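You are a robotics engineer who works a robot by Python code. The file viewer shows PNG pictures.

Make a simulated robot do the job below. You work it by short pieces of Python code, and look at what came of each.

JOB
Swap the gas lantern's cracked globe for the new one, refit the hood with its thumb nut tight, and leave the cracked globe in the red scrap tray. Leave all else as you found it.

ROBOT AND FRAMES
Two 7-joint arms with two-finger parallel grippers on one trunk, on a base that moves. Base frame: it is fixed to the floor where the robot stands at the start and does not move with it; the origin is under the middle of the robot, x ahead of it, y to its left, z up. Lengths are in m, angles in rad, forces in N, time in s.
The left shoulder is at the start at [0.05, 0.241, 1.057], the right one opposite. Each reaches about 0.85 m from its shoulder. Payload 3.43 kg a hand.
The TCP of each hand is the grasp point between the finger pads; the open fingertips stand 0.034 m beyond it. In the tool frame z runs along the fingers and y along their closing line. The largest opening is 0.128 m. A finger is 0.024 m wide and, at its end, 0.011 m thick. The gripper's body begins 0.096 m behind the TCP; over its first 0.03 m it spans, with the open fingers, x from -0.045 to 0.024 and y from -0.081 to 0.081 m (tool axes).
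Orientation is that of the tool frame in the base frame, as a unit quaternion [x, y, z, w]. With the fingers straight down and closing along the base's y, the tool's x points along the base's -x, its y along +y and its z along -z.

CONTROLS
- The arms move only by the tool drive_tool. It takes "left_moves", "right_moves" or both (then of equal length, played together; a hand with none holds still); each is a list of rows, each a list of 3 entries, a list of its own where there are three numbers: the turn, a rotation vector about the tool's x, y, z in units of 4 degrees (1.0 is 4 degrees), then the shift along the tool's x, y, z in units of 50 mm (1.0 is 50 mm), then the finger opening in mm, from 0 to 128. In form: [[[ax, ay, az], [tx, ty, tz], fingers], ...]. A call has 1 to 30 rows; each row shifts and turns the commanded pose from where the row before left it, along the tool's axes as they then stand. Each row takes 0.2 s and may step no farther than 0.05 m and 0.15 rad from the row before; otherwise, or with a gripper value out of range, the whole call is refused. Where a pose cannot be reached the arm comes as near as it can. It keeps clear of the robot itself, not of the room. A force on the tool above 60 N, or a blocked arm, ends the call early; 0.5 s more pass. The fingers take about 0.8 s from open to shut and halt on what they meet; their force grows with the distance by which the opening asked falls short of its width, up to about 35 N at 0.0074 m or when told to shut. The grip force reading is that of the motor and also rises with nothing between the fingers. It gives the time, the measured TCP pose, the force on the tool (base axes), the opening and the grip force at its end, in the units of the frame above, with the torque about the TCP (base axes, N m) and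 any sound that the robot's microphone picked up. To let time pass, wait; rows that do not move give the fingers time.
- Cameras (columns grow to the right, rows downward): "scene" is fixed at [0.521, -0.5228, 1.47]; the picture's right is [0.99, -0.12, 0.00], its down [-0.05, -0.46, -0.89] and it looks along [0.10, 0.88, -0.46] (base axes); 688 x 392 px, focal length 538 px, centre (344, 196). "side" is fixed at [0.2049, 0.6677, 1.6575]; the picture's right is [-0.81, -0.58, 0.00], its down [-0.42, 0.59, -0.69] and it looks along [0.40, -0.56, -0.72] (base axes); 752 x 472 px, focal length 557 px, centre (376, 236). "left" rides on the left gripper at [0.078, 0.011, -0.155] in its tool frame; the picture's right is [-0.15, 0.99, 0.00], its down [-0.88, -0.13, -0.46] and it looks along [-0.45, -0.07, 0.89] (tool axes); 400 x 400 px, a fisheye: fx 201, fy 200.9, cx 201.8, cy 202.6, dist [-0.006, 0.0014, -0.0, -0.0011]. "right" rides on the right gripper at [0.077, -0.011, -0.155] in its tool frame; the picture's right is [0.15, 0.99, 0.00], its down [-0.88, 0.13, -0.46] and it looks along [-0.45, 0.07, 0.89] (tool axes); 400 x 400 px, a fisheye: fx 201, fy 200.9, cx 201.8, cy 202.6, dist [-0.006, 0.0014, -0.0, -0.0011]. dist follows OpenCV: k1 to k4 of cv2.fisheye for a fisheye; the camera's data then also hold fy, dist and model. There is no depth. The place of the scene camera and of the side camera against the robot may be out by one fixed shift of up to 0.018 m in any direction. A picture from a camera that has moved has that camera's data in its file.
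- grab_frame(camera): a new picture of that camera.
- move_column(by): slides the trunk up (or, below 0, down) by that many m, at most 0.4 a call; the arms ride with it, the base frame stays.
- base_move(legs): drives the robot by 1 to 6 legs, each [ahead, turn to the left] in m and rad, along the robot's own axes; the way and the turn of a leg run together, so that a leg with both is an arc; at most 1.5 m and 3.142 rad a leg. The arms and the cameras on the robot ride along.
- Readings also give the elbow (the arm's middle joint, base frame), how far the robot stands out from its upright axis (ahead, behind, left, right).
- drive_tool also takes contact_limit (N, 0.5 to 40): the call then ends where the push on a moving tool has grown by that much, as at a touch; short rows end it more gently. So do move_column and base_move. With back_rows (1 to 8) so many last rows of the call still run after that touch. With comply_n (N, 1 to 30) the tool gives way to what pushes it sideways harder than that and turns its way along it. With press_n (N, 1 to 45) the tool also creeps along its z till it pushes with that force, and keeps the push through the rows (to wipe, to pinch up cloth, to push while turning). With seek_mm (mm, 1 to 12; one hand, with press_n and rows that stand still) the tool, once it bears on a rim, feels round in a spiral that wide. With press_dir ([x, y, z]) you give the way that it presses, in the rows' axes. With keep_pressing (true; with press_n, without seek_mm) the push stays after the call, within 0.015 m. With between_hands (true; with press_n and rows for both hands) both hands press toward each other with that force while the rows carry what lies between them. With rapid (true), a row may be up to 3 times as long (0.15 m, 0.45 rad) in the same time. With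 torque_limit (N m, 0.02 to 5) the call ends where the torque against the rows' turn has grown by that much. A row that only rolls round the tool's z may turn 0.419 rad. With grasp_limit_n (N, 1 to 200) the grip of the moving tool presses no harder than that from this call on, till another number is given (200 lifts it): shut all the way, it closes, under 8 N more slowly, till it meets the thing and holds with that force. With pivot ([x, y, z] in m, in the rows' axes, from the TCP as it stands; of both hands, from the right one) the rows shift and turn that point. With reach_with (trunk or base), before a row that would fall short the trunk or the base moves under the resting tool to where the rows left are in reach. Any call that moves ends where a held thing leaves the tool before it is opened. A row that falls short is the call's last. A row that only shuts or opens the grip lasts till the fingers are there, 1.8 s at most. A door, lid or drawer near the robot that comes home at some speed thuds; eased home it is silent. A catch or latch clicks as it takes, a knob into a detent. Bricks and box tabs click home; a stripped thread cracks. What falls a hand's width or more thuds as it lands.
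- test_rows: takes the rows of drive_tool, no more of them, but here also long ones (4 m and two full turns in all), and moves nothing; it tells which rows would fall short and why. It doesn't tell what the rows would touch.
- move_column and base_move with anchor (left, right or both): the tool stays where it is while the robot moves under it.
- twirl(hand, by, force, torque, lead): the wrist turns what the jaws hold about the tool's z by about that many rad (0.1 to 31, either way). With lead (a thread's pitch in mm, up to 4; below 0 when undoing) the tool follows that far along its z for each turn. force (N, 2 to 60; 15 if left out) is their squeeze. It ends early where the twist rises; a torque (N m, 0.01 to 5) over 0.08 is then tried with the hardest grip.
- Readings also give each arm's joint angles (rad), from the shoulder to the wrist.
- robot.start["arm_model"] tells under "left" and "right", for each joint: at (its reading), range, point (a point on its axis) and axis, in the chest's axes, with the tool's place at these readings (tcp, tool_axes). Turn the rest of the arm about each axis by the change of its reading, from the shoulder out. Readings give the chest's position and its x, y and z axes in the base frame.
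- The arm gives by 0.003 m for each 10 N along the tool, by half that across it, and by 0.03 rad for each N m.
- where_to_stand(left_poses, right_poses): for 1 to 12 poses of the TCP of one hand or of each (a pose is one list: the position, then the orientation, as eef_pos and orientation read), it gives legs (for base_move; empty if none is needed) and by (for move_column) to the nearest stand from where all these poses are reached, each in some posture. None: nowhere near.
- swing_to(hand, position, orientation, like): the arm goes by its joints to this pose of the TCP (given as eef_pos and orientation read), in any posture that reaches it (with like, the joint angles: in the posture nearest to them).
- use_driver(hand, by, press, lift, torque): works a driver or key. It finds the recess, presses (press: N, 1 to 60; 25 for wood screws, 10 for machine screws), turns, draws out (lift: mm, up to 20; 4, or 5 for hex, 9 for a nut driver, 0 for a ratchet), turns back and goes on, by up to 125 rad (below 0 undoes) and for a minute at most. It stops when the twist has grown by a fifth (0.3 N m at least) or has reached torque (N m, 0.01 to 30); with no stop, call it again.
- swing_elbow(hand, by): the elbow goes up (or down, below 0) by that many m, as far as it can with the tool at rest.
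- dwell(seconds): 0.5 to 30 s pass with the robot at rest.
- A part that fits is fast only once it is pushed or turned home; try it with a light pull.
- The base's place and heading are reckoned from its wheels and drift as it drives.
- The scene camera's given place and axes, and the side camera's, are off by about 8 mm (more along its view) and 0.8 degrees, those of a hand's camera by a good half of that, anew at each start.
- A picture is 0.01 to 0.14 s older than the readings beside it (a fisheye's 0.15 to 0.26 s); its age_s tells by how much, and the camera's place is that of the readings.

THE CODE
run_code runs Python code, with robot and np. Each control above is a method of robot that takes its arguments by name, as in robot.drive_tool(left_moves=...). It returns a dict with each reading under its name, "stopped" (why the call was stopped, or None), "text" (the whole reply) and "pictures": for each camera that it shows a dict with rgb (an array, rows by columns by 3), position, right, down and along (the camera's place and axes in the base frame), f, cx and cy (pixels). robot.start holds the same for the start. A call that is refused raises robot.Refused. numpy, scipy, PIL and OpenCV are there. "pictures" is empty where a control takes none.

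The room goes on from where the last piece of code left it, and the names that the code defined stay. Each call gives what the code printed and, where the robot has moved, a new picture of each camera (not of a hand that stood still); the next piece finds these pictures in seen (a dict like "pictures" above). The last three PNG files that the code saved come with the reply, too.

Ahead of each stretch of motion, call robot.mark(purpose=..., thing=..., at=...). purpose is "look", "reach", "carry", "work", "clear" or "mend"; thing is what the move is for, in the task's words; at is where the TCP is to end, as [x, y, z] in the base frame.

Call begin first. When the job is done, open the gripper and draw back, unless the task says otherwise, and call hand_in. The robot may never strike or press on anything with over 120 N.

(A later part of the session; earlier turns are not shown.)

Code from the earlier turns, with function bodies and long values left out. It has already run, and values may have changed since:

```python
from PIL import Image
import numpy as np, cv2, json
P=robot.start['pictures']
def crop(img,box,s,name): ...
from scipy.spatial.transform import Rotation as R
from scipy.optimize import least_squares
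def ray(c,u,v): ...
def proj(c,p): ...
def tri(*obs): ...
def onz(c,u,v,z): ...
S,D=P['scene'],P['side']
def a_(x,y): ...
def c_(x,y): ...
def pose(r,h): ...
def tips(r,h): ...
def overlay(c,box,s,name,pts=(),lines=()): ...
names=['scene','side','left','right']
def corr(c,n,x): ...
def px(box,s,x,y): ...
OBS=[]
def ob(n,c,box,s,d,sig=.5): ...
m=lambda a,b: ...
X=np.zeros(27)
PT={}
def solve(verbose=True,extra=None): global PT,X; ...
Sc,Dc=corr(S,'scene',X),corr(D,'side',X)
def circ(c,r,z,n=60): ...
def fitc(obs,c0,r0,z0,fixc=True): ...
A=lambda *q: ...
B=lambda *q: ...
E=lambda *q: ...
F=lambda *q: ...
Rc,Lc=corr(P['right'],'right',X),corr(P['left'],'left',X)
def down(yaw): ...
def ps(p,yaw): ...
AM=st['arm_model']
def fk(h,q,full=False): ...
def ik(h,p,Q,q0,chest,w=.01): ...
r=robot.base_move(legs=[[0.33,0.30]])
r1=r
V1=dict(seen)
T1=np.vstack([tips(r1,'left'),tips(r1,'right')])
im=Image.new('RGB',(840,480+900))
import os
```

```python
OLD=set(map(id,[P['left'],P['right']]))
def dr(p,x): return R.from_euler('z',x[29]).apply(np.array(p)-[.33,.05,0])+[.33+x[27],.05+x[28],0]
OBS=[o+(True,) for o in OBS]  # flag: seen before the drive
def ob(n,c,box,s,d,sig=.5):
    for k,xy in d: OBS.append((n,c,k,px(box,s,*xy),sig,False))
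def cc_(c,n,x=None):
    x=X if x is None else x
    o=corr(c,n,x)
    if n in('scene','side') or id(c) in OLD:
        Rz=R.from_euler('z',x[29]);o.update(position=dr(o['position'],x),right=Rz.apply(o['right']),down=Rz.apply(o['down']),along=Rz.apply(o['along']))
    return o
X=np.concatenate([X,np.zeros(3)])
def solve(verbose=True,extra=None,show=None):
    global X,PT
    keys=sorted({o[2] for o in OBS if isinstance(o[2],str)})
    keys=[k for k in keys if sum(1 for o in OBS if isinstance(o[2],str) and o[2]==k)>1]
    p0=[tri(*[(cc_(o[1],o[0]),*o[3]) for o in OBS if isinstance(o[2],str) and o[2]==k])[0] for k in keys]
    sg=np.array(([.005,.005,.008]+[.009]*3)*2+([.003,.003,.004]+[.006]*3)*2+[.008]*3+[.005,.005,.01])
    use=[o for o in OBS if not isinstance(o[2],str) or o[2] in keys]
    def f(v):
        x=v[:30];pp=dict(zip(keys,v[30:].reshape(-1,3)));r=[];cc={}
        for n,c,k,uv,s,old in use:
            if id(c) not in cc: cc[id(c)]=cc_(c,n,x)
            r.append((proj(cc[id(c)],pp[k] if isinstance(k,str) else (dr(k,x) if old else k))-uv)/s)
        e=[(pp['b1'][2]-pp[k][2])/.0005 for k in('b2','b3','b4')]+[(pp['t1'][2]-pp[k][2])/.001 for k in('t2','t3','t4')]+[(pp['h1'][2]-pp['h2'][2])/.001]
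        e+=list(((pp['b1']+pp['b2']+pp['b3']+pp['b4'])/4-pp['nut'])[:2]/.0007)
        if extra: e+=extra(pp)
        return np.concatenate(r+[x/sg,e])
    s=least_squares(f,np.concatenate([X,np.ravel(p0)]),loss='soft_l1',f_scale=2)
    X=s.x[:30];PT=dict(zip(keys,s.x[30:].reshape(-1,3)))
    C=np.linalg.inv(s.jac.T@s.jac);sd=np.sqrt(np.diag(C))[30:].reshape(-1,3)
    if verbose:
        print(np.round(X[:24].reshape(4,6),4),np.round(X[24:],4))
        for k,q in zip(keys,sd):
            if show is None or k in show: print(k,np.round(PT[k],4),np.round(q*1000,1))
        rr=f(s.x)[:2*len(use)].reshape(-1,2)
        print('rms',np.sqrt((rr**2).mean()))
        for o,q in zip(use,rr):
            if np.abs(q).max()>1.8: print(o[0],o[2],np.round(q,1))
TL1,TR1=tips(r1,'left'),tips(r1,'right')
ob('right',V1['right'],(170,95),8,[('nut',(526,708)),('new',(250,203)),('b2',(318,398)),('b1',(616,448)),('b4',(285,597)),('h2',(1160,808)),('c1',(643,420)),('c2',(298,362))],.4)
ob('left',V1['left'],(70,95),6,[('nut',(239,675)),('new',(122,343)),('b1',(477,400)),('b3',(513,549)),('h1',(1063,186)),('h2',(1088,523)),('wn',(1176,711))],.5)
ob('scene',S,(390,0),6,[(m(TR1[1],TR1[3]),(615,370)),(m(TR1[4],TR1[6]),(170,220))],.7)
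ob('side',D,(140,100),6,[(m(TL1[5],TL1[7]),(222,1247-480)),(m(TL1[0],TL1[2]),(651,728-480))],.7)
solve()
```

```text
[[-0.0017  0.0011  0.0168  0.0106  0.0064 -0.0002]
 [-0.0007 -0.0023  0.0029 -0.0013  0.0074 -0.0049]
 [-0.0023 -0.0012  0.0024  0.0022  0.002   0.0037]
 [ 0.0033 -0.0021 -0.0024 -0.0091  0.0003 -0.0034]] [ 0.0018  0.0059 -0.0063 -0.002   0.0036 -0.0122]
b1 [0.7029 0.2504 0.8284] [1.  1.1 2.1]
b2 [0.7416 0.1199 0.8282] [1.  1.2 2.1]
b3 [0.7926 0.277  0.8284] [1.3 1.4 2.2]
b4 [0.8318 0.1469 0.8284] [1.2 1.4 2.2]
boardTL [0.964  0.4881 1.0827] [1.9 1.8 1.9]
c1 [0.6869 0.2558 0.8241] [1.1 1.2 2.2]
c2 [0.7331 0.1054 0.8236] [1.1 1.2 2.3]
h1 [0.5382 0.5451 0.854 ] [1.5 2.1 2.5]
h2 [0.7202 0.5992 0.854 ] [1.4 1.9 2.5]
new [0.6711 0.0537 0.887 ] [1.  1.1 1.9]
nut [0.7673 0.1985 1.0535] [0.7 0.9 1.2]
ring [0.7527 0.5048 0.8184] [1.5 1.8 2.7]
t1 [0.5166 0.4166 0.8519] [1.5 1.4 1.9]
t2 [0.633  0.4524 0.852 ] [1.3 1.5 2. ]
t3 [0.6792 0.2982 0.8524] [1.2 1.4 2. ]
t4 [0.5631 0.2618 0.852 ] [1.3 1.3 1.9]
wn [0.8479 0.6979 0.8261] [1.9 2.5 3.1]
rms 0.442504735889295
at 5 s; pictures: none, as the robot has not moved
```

```python
from scipy.spatial.transform import Slerp
cur=r1
def rows_from(p0,Q0,poses):
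    rows=[];p,Q=np.array(p0),Q0
    for pn,Qn,g in poses:
        rows.append([((Q.inv()*Qn).as_rotvec()/np.radians(4)).tolist(),(Q.inv().apply(pn-p)/.05).tolist(),float(g)])
        p,Q=pn,Qn
    return rows
def path(h,wps,Q1=None,g0=None,g1=None,v=.03,w=.11,n=None,blend=.03,turn=(0,1),gspan=(0,.7),start=None):
    """smooth path through waypoints (corners rounded), eased speed"""
    p0,Q0=start if start else pose(cur,h)
    Q1=Q0 if Q1 is None else Q1
    pts=[np.array(p0)]+[np.array(q,float) for q in wps]
    poly=[pts[0]]
    for a,b,c in zip(pts,pts[1:],pts[2:]):
        la,lc=np.linalg.norm(b-a),np.linalg.norm(c-b)
        i=b+(a-b)/la*min(blend,la*.5);o=b+(c-b)/lc*min(blend,lc*.5)
        poly+= [(1-t)**2*i+2*t*(1-t)*b+t*t*o for t in np.linspace(0,1,12)]
    poly=np.array(poly+[pts[-1]]);s=np.r_[0,np.cumsum(np.linalg.norm(np.diff(poly,axis=0),axis=1)+1e-12)]
    ang=(Q0.inv()*Q1).magnitude()
    if n is None: n=int(max(np.ceil(s[-1]/v*1.3),np.ceil(ang/w*1.3/(turn[1]-turn[0])),2))
    t=np.arange(1,n+1)/n;e=.4*t+.6*(3*t*t-2*t**3)
    sl=Slerp([0,1],R.concatenate([Q0,Q1]));out=[]
    g0=g1 if g0 is None else g0
    for ei in e:
        p=np.array([np.interp(ei*s[-1],s,poly[:,k]) for k in range(3)])
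        out.append((p,sl(float(np.clip((ei-turn[0])/(turn[1]-turn[0]),0,1))),g0+(g1-g0)*np.clip((ei-gspan[0])/(gspan[1]-gspan[0]),0,1)))
    return rows_from(p0,Q0,out)
def rep(r,h):
    p,Q=pose(r,h);z=Q.apply([0,0,1]);x=Q.apply([-1,0,0])
    print(h,'t',r['t'],'stop',r['stopped'],'p',p,'yaw',round(np.arctan2(x[1],x[0]),3),'zaxis',np.round(z[:2],4),'F',r[h+'_contact_force'],'T',r[h+'_wrist_torque'],'gap',r[h+'_finger_gap'],r[h+'_grasp_force'],'q',r[h+'_joint angles'])
    ex=[l for l in r['text'].split('\n') if not l.startswith(('left_','right_','t:','trunk','robot x','stands','chest'))]
    if ex: print('  >>',ex)
def drive(h,rows,**k):
    global cur
    cur=robot.drive_tool(**{h+'_moves':rows},**k);rep(cur,h);return cur
AX=PT['nut'][:2].copy()
rows=path('right',[[*AX,1.19],[*AX,1.115]],down(-.6),128,48,v=.035,blend=.05,turn=(0,.9))
print(len(rows),robot.test_rows(right_moves=rows)['text'])
robot.mark(purpose='reach',thing='thumb nut',at=[*AX,1.075])
r2=drive('right',rows)
```

```text
12 every row is in reach
right t 7.3 stop None p [0.7672 0.1994 1.1157] yaw -0.597 zaxis [-0.0012 -0.0038] F [-0.2, -0.6, 0.6] T [0.0, -0.01, 0.0] gap 0.0478 0.0 q [2.393, -0.038, -2.21, 1.281, -0.572, 1.37, -1.333]
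  >> ["right joints allow a turn about the tool's z of: [4.538, -1.92]"]
at 7 s; pictures: scene, right, side
```

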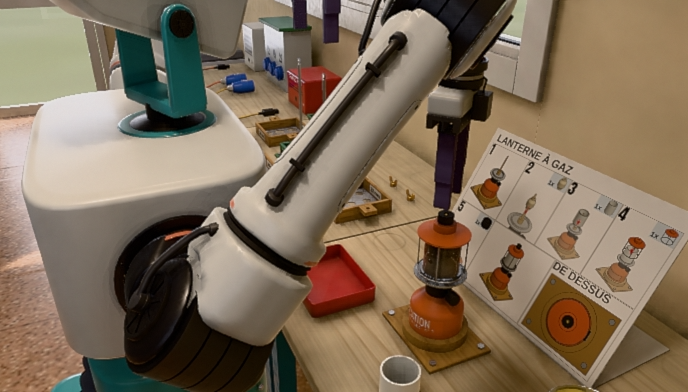

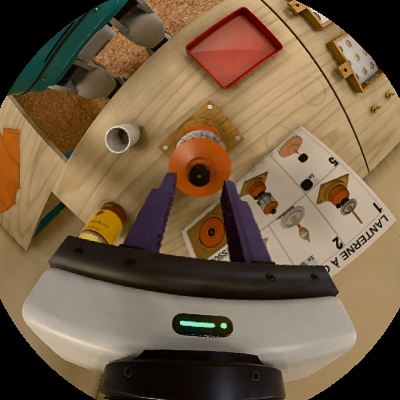

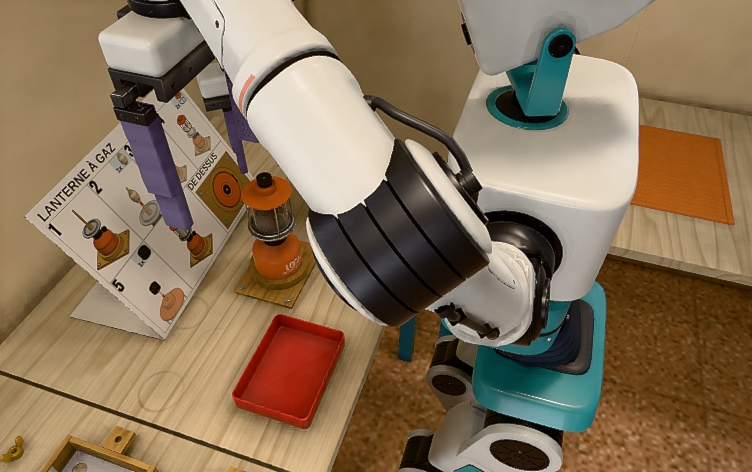

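```python
V2={k:robot.grab_frame(camera=k)['pictures'][k] for k in names}
T2=tips(r2,'right')
overlay(cc_(V2['right'],'right'),(100,80,260,220),8,'a.png',list(PT.values())+list(T2))
overlay(cc_(V2['scene'],'scene'),(410,165,490,245),12,'b.png',list(PT.values())+list(T2))
overlay(cc_(V2['side'],'side'),(220,130,300,210),12,'c.png',list(PT.values())+list(T2))
print(V2['right']['position'],seen['right']['position'])
```

```text
[0.6952 0.234  1.2708] [0.6952 0.234  1.2708]
at 7 s; pictures: a.png, b.png, c.png
```

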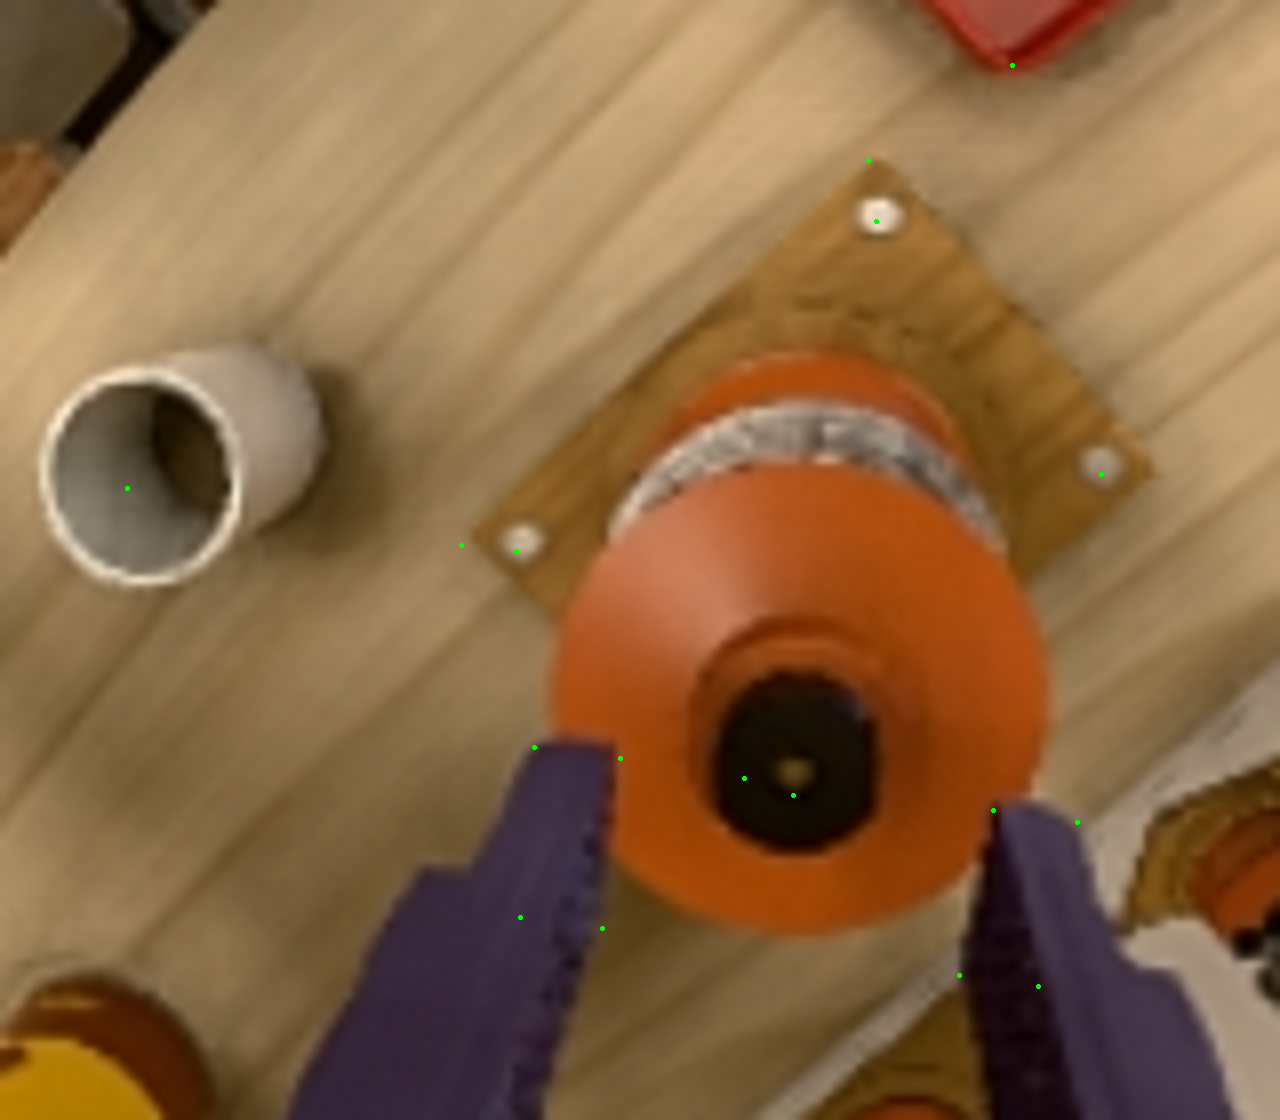

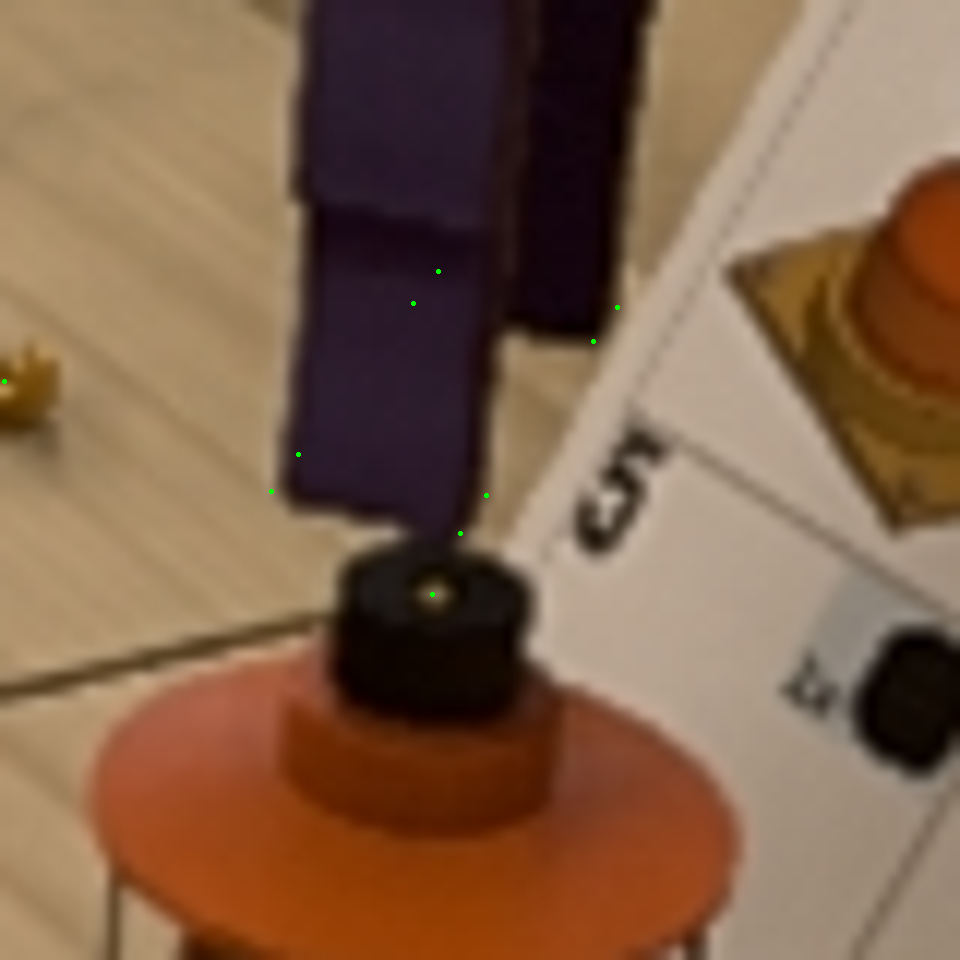

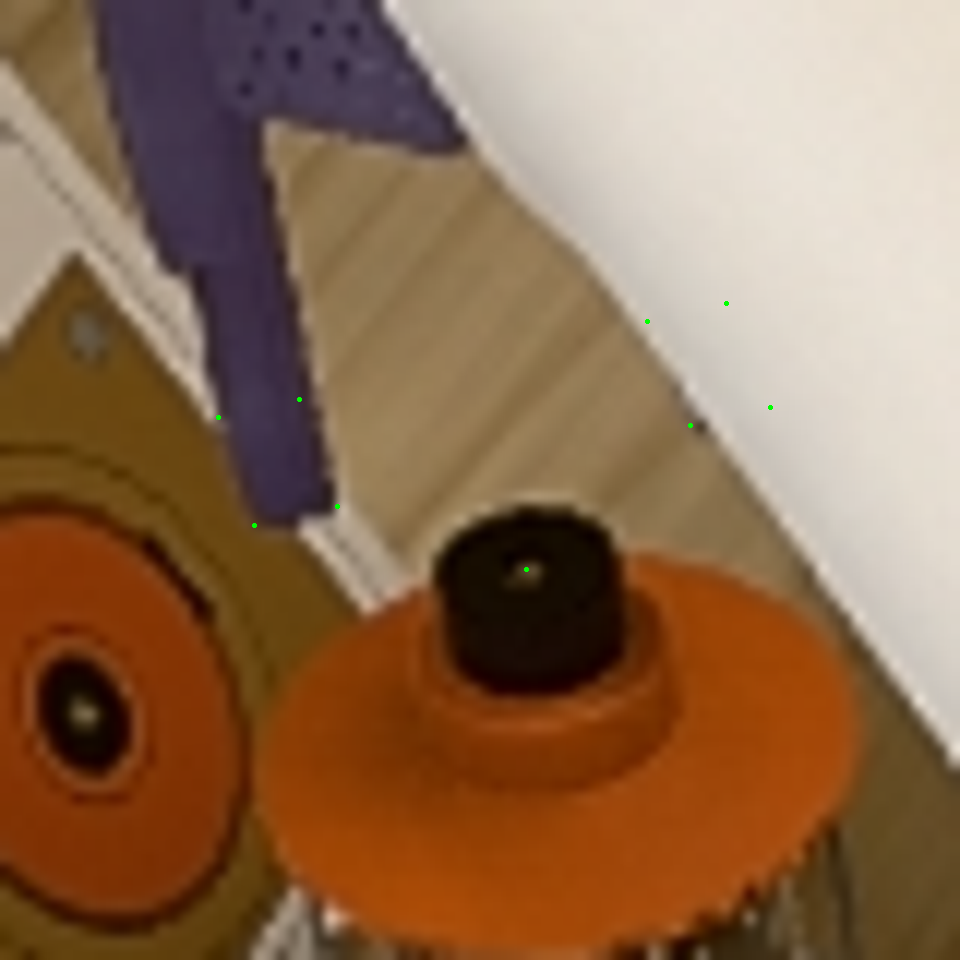

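```python
import time
time.sleep(.4)
g=robot.grab_frame(camera='right');print(g['text']);V2['right']=g['pictures']['right'];print(V2['right']['age_s'])
overlay(cc_(V2['right'],'right'),(100,80,260,220),8,'a.png',list(PT.values())+list(T2))
overlay(cc_(V2['right'],'right'),(270,0,400,130),8,'b.png',list(PT.values())+list(T2))
```

```text
taken
0.189
at 7 s; pictures: a.png, b.png
```

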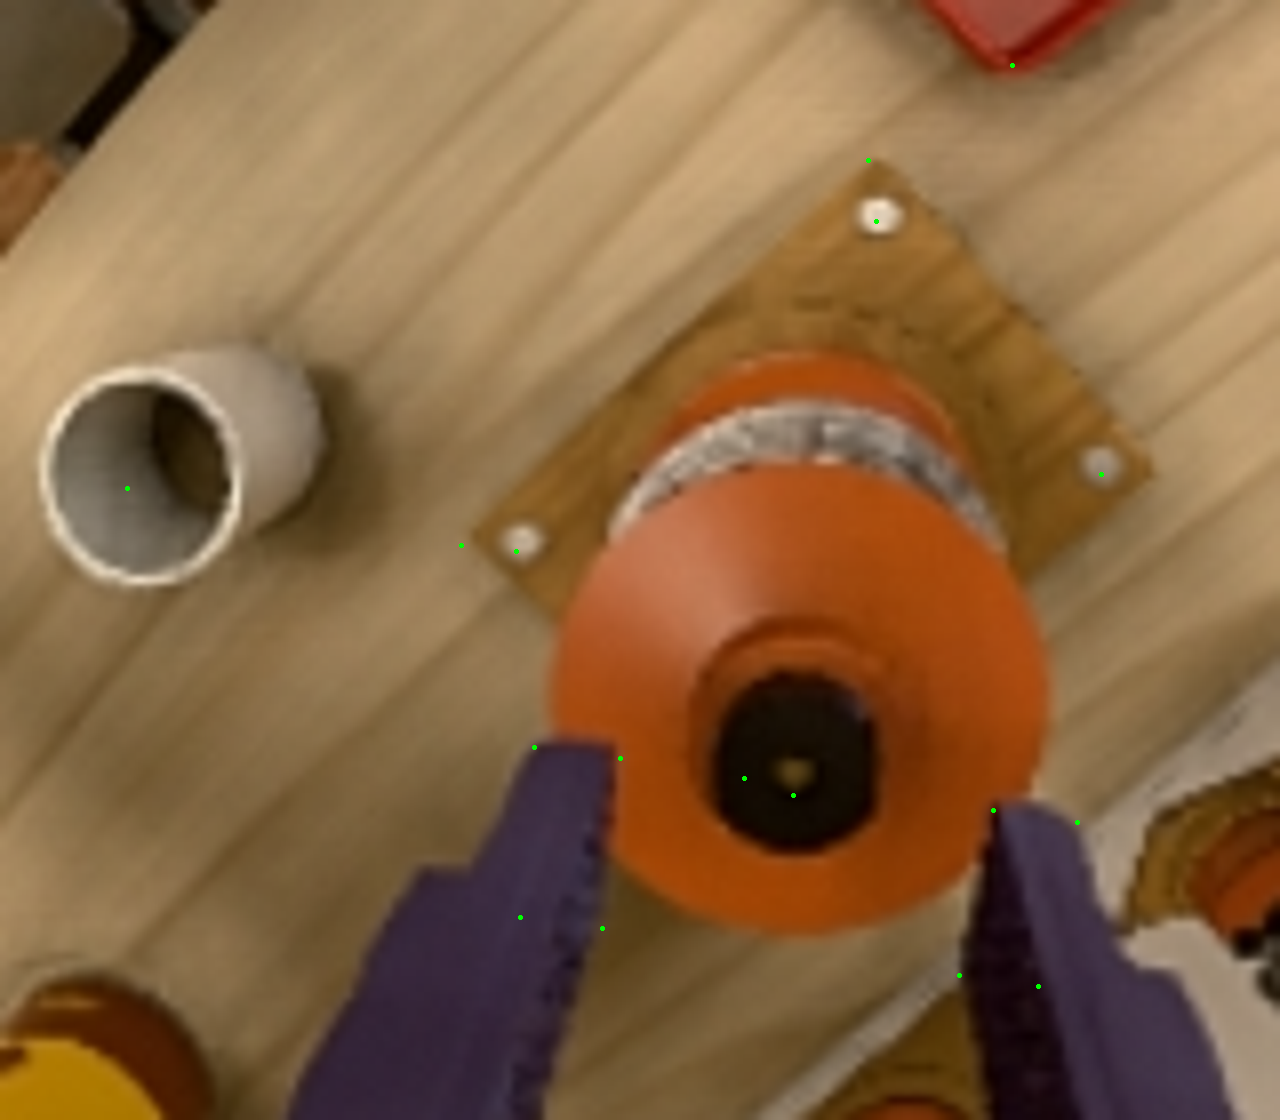

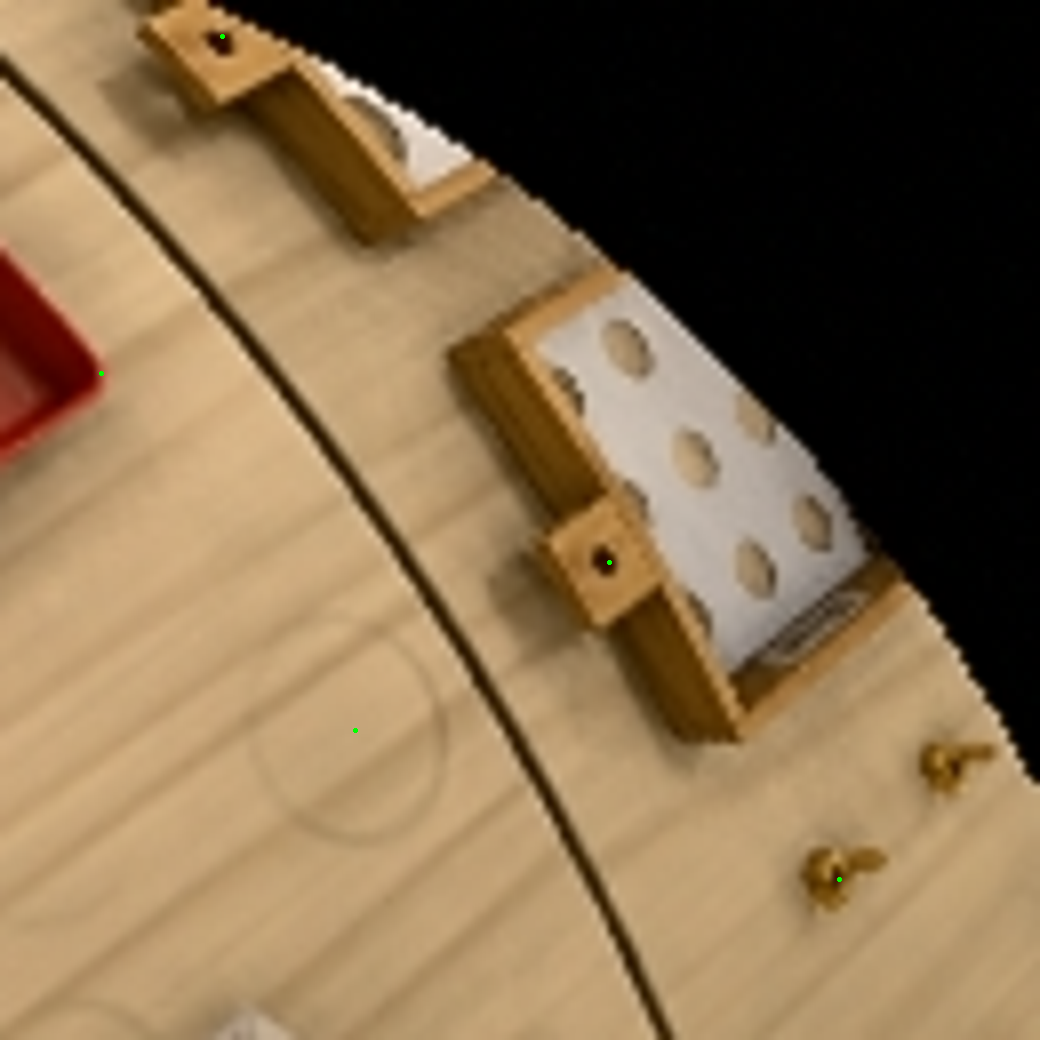

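```python
ob('right',V2['right'],(100,80),8,[('nut',(794,773)),('new',(141,476)),('b1',(879,215)),('b2',(521,541)),('b3',(1101,465)),('c1',(877,156)),('c2',(470,537))],.3)
ob('right',V2['right'],(270,0),8,[('h1',(220,42)),('h2',(603,561)),('ring',(348,731)),('wn',(828,872))],.5)
ob('right',V2['right'],(100,80),8,[(m(T2[2],T2[3]),(573,741)),(m(T2[6],T2[7]),(1033,803))],.5)
ob('scene',S,(410,165),12,[(m(T2[1],T2[3]),(372,519))],.4)
ob('side',D,(220,130),12,[(m(T2[6],T2[7]),(293,521))],.4)
solve()
overlay(cc_(V2['right'],'right'),(100,80,260,220),8,'a.png',list(PT.values())+list(T2),[circ(PT['nut'],*q) for q in[(.0125,PT['nut'][2]),(.0427,PT['nut'][2]-.034),(.0175,PT['nut'][2]-.015)]])
```

```text
[[-0.0015  0.0017  0.0178  0.011   0.0054  0.0003]
 [-0.0006 -0.0031  0.0015 -0.0048  0.0067 -0.0053]
 [-0.0031 -0.0009  0.0026  0.0041  0.0059  0.0044]
 [ 0.0034  0.0005 -0.0042 -0.006   0.0018 -0.0049]] [ 0.0023  0.0048 -0.0052 -0.0027  0.0035 -0.0116]
b1 [0.7019 0.2519 0.8274] [0.6 0.6 1.3]
b2 [0.7408 0.1215 0.8272] [0.6 0.6 1.3]
b3 [0.7913 0.2788 0.8275] [0.7 0.7 1.4]
b4 [0.8313 0.148  0.8275] [0.9 1.1 1.4]
boardTL [0.9634 0.4897 1.0825] [1.6 1.3 1.5]
c1 [0.6863 0.2581 0.8227] [0.6 0.7 1.5]
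c2 [0.7327 0.1073 0.8218] [0.6 0.7 1.4]
h1 [0.5371 0.547  0.8534] [1.1 1.6 1.8]
h2 [0.719  0.6012 0.8534] [1.  1.3 1.7]
new [0.6707 0.0558 0.8849] [0.6 0.7 1.2]
nut [0.7664 0.1996 1.0531] [0.4 0.4 0.7]
ring [0.7519 0.5064 0.8173] [1.  1.3 1.9]
t1 [0.5153 0.4179 0.8513] [1.1 1.3 1.3]
t2 [0.6319 0.454  0.8514] [1.  1.1 1.4]
t3 [0.6782 0.2997 0.8517] [0.9 1.1 1.4]
t4 [0.562  0.2631 0.8514] [0.9 1.2 1.3]
wn [0.8466 0.7002 0.8252] [1.5 1.7 2.1]
rms 0.6651519328860127
right [ 0.36154029 -0.15361343  1.21444401] [ 0.8 -2.9]
right [ 0.36179598 -0.02551471  1.21495667] [-1.2 -2.5]
side new [-0.9  1.9]
side [0.77375407 0.23033227 1.08157378] [ 1.  -2.8]
at 7 s; pictures: a.png
```

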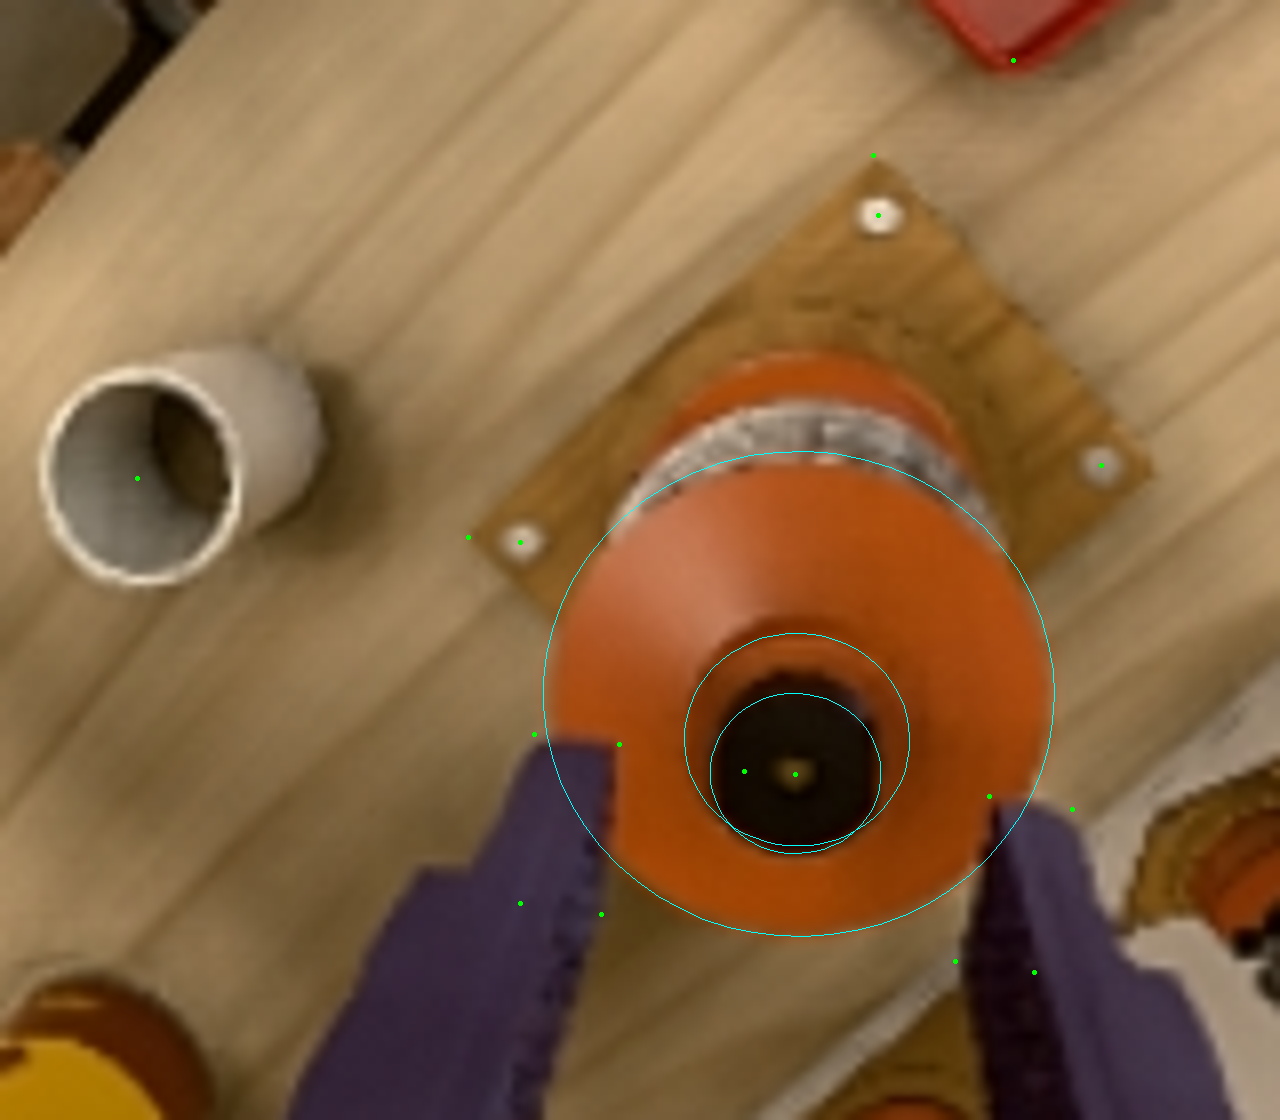

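```python
AX=PT['nut'][:2].copy()
robot.mark(purpose='reach',thing='thumb nut',at=[*AX,1.0755])
rows=path('right',[[*AX,1.0755]],None,48,33,v=.013,gspan=(0,1))
r3=drive('right',rows)
crop(robot.grab_frame(camera='scene')['pictures']['scene']['rgb'],(410,175,490,255),10,'a.png')
crop(robot.grab_frame(camera='right')['pictures']['right']['rgb'],(150,140,250,240),8,'b.png')
```

```text
right t 9.2 stop None p [0.7652 0.1986 1.077 ] yaw -0.599 zaxis [0.0043 0.0071] F [0.1, -0.3, 4.4] T [0.1, -0.05, -0.02] gap 0.0338 1.9 q [2.351, -0.026, -2.229, 1.367, -0.618, 1.264, -1.297]
  >> ["right joints allow a turn about the tool's z of: [4.538, -1.92]"]
at 9 s; pictures: scene, right, side, a.png, b.png
```

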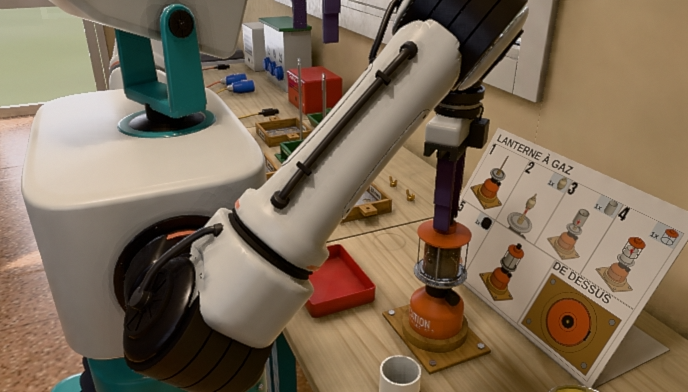

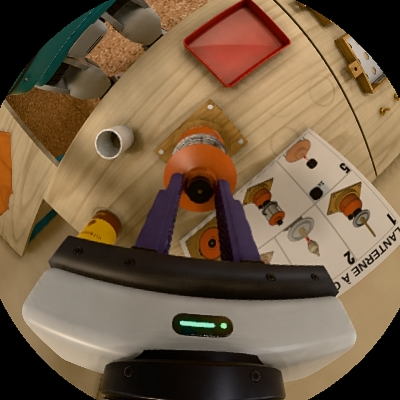

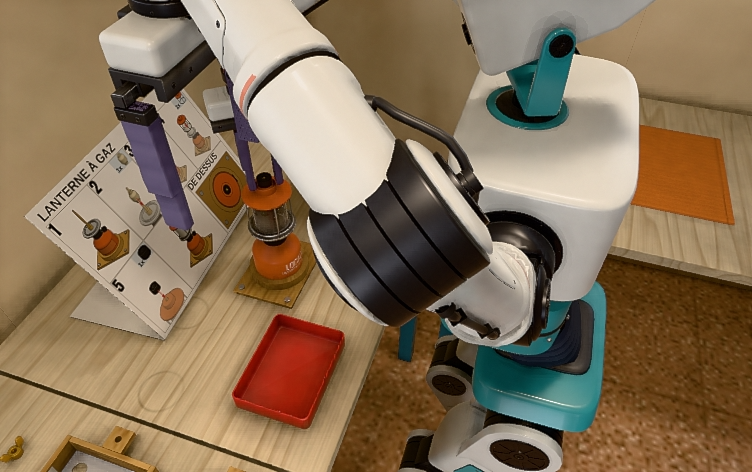

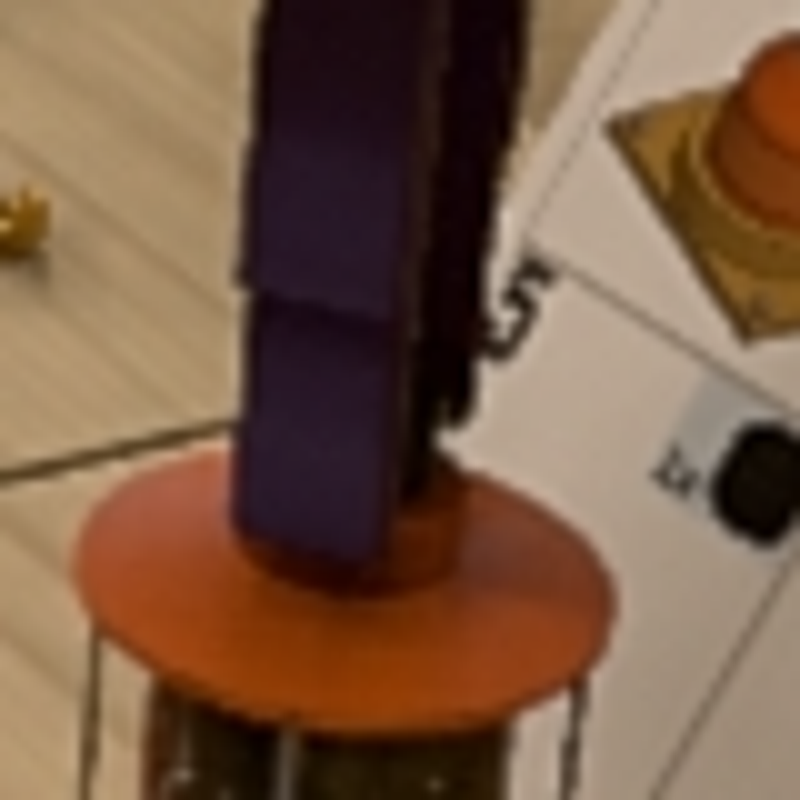

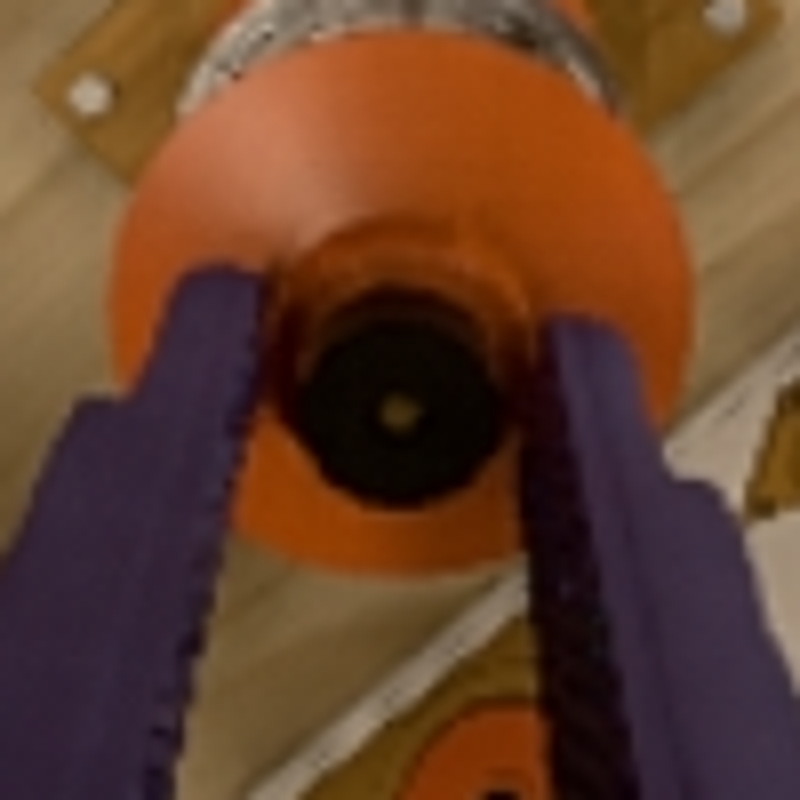

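```python
def step(h,d,g,n=1,yaw=0):
    p,Q=pose(cur,h)
    return [[[0,0,-yaw/n/np.radians(4)],(Q.inv().apply(np.array(d,float))/.05/n).tolist(),g] for i in range(n)]
robot.mark(purpose='reach',thing='thumb nut',at=[*AX,1.079])
rows=step('right',[0,.0006,.004],33)+step('right',[0,0,0],0)
r4=drive('right',rows,grasp_limit_n=20)
crop(robot.grab_frame(camera='scene')['pictures']['scene']['rgb'],(410,175,490,255),10,'a.png')
crop(robot.grab_frame(camera='right')['pictures']['right']['rgb'],(150,140,250,240),8,'b.png')
crop(robot.grab_frame(camera='side')['pictures']['side']['rgb'],(225,140,305,220),10,'c.png')
```

```text
right t 10.7 stop None p [0.7669 0.1993 1.0793] yaw -0.599 zaxis [ 0.0038 -0.0012] F [0.4, -0.7, -0.5] T [0.0, -0.04, -0.01] gap 0.025 20.5 q [2.361, -0.042, -2.244, 1.349, -0.592, 1.272, -1.312]
  >> ["right joints allow a turn about the tool's z of: [4.538, -1.92]"]
at 11 s; pictures: scene, right, side, a.png, b.png, c.png
```

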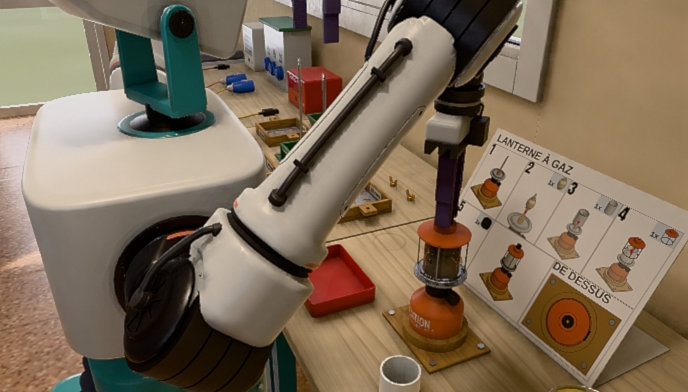

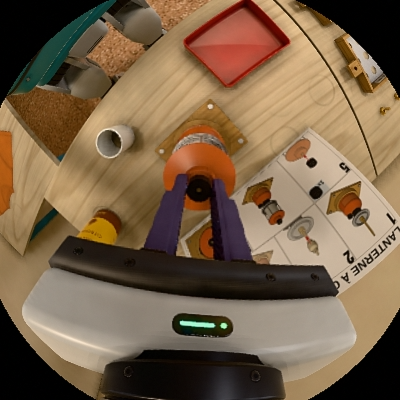

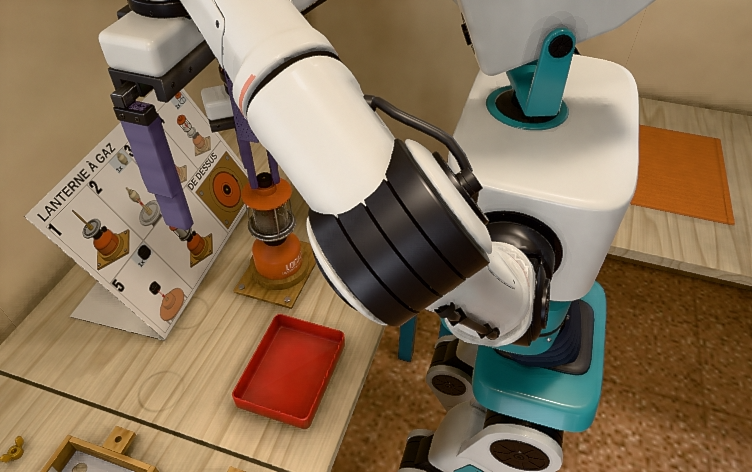

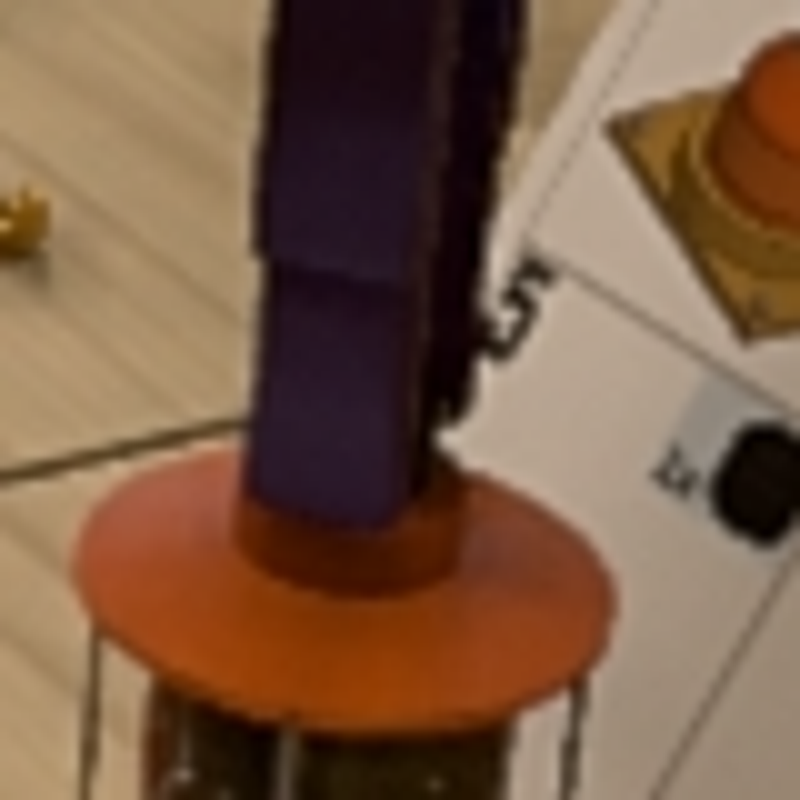

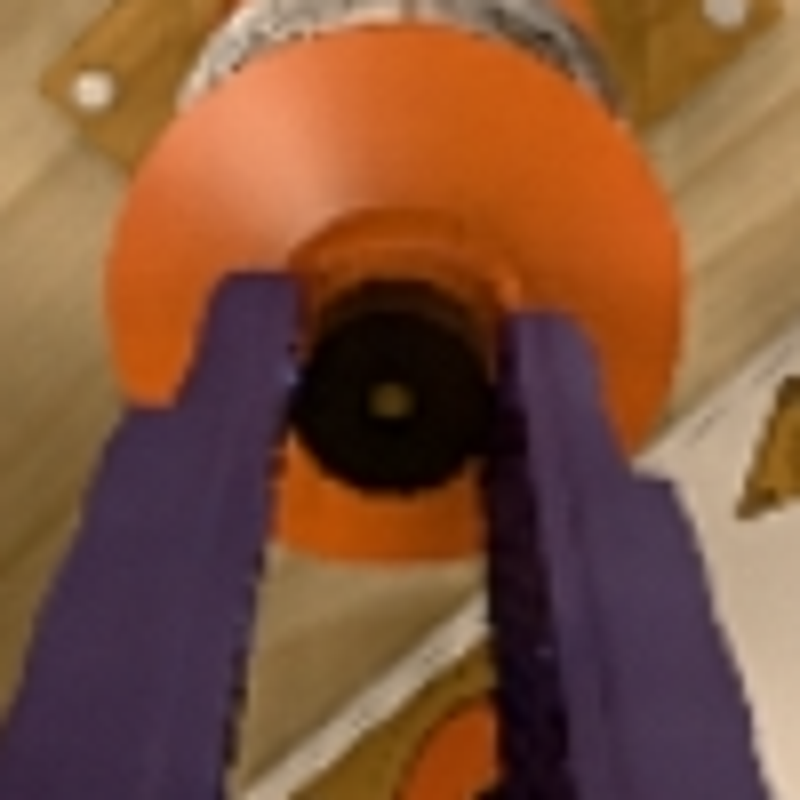

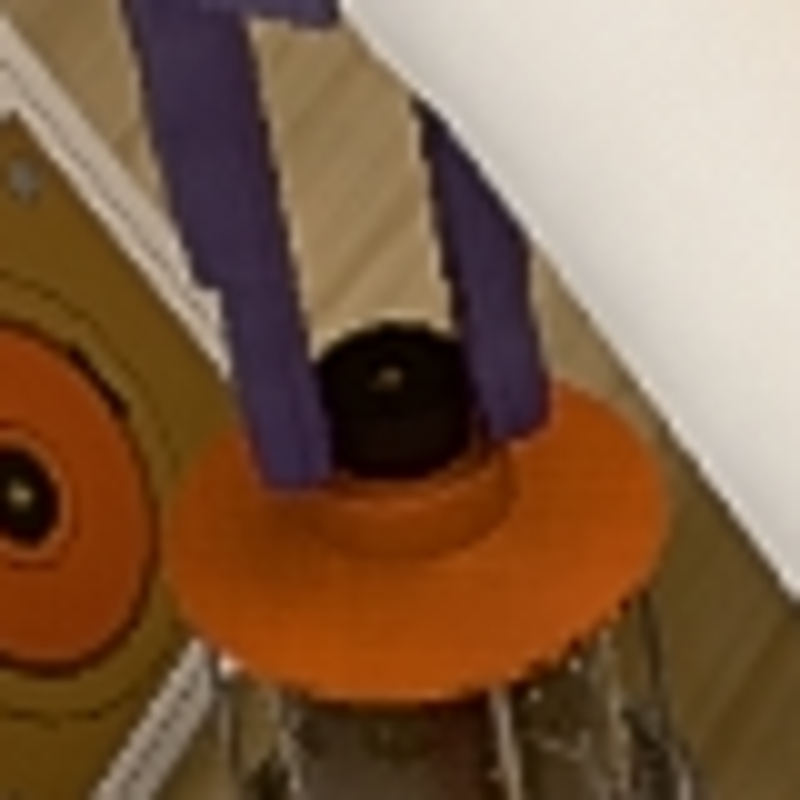

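```python
V4={k:robot.grab_frame(camera=k)['pictures'][k] for k in ['scene','side','right']}
robot.mark(purpose='work',thing='thumb nut',at=[*AX,1.081])
cur=r5=robot.twirl(hand='right',by=-6.28,force=20,torque=0.6,lead=-1.0);rep(cur,'right')
def looks(h,sb=(410,175,490,255),hb=(150,140,250,240),db=(225,140,305,220)):
    V={k:robot.grab_frame(camera=k)['pictures'][k] for k in names}
    crop(V['scene']['rgb'],sb,800/(sb[2]-sb[0]),'a.png');crop(V[h]['rgb'],hb,800/(hb[2]-hb[0]),'b.png');crop(V['side']['rgb'],db,800/(db[2]-db[0]),'c.png')
    return V
V5=looks('right')
```

```text
right t 44.4 stop None p [0.7663 0.1997 1.0818] yaw -0.624 zaxis [ 0.0013 -0.0025] F [-0.5, 0.0, 0.9] T [0.0, -0.02, -0.01] gap 0.0387 0.1 q [2.073, 0.101, -1.812, 1.347, -1.044, 1.52, -1.056]
  >> ['fingers rolled: -6.283', 'strokes: 4']
at 44 s; pictures: scene, right, side, a.png, b.png, c.png
```

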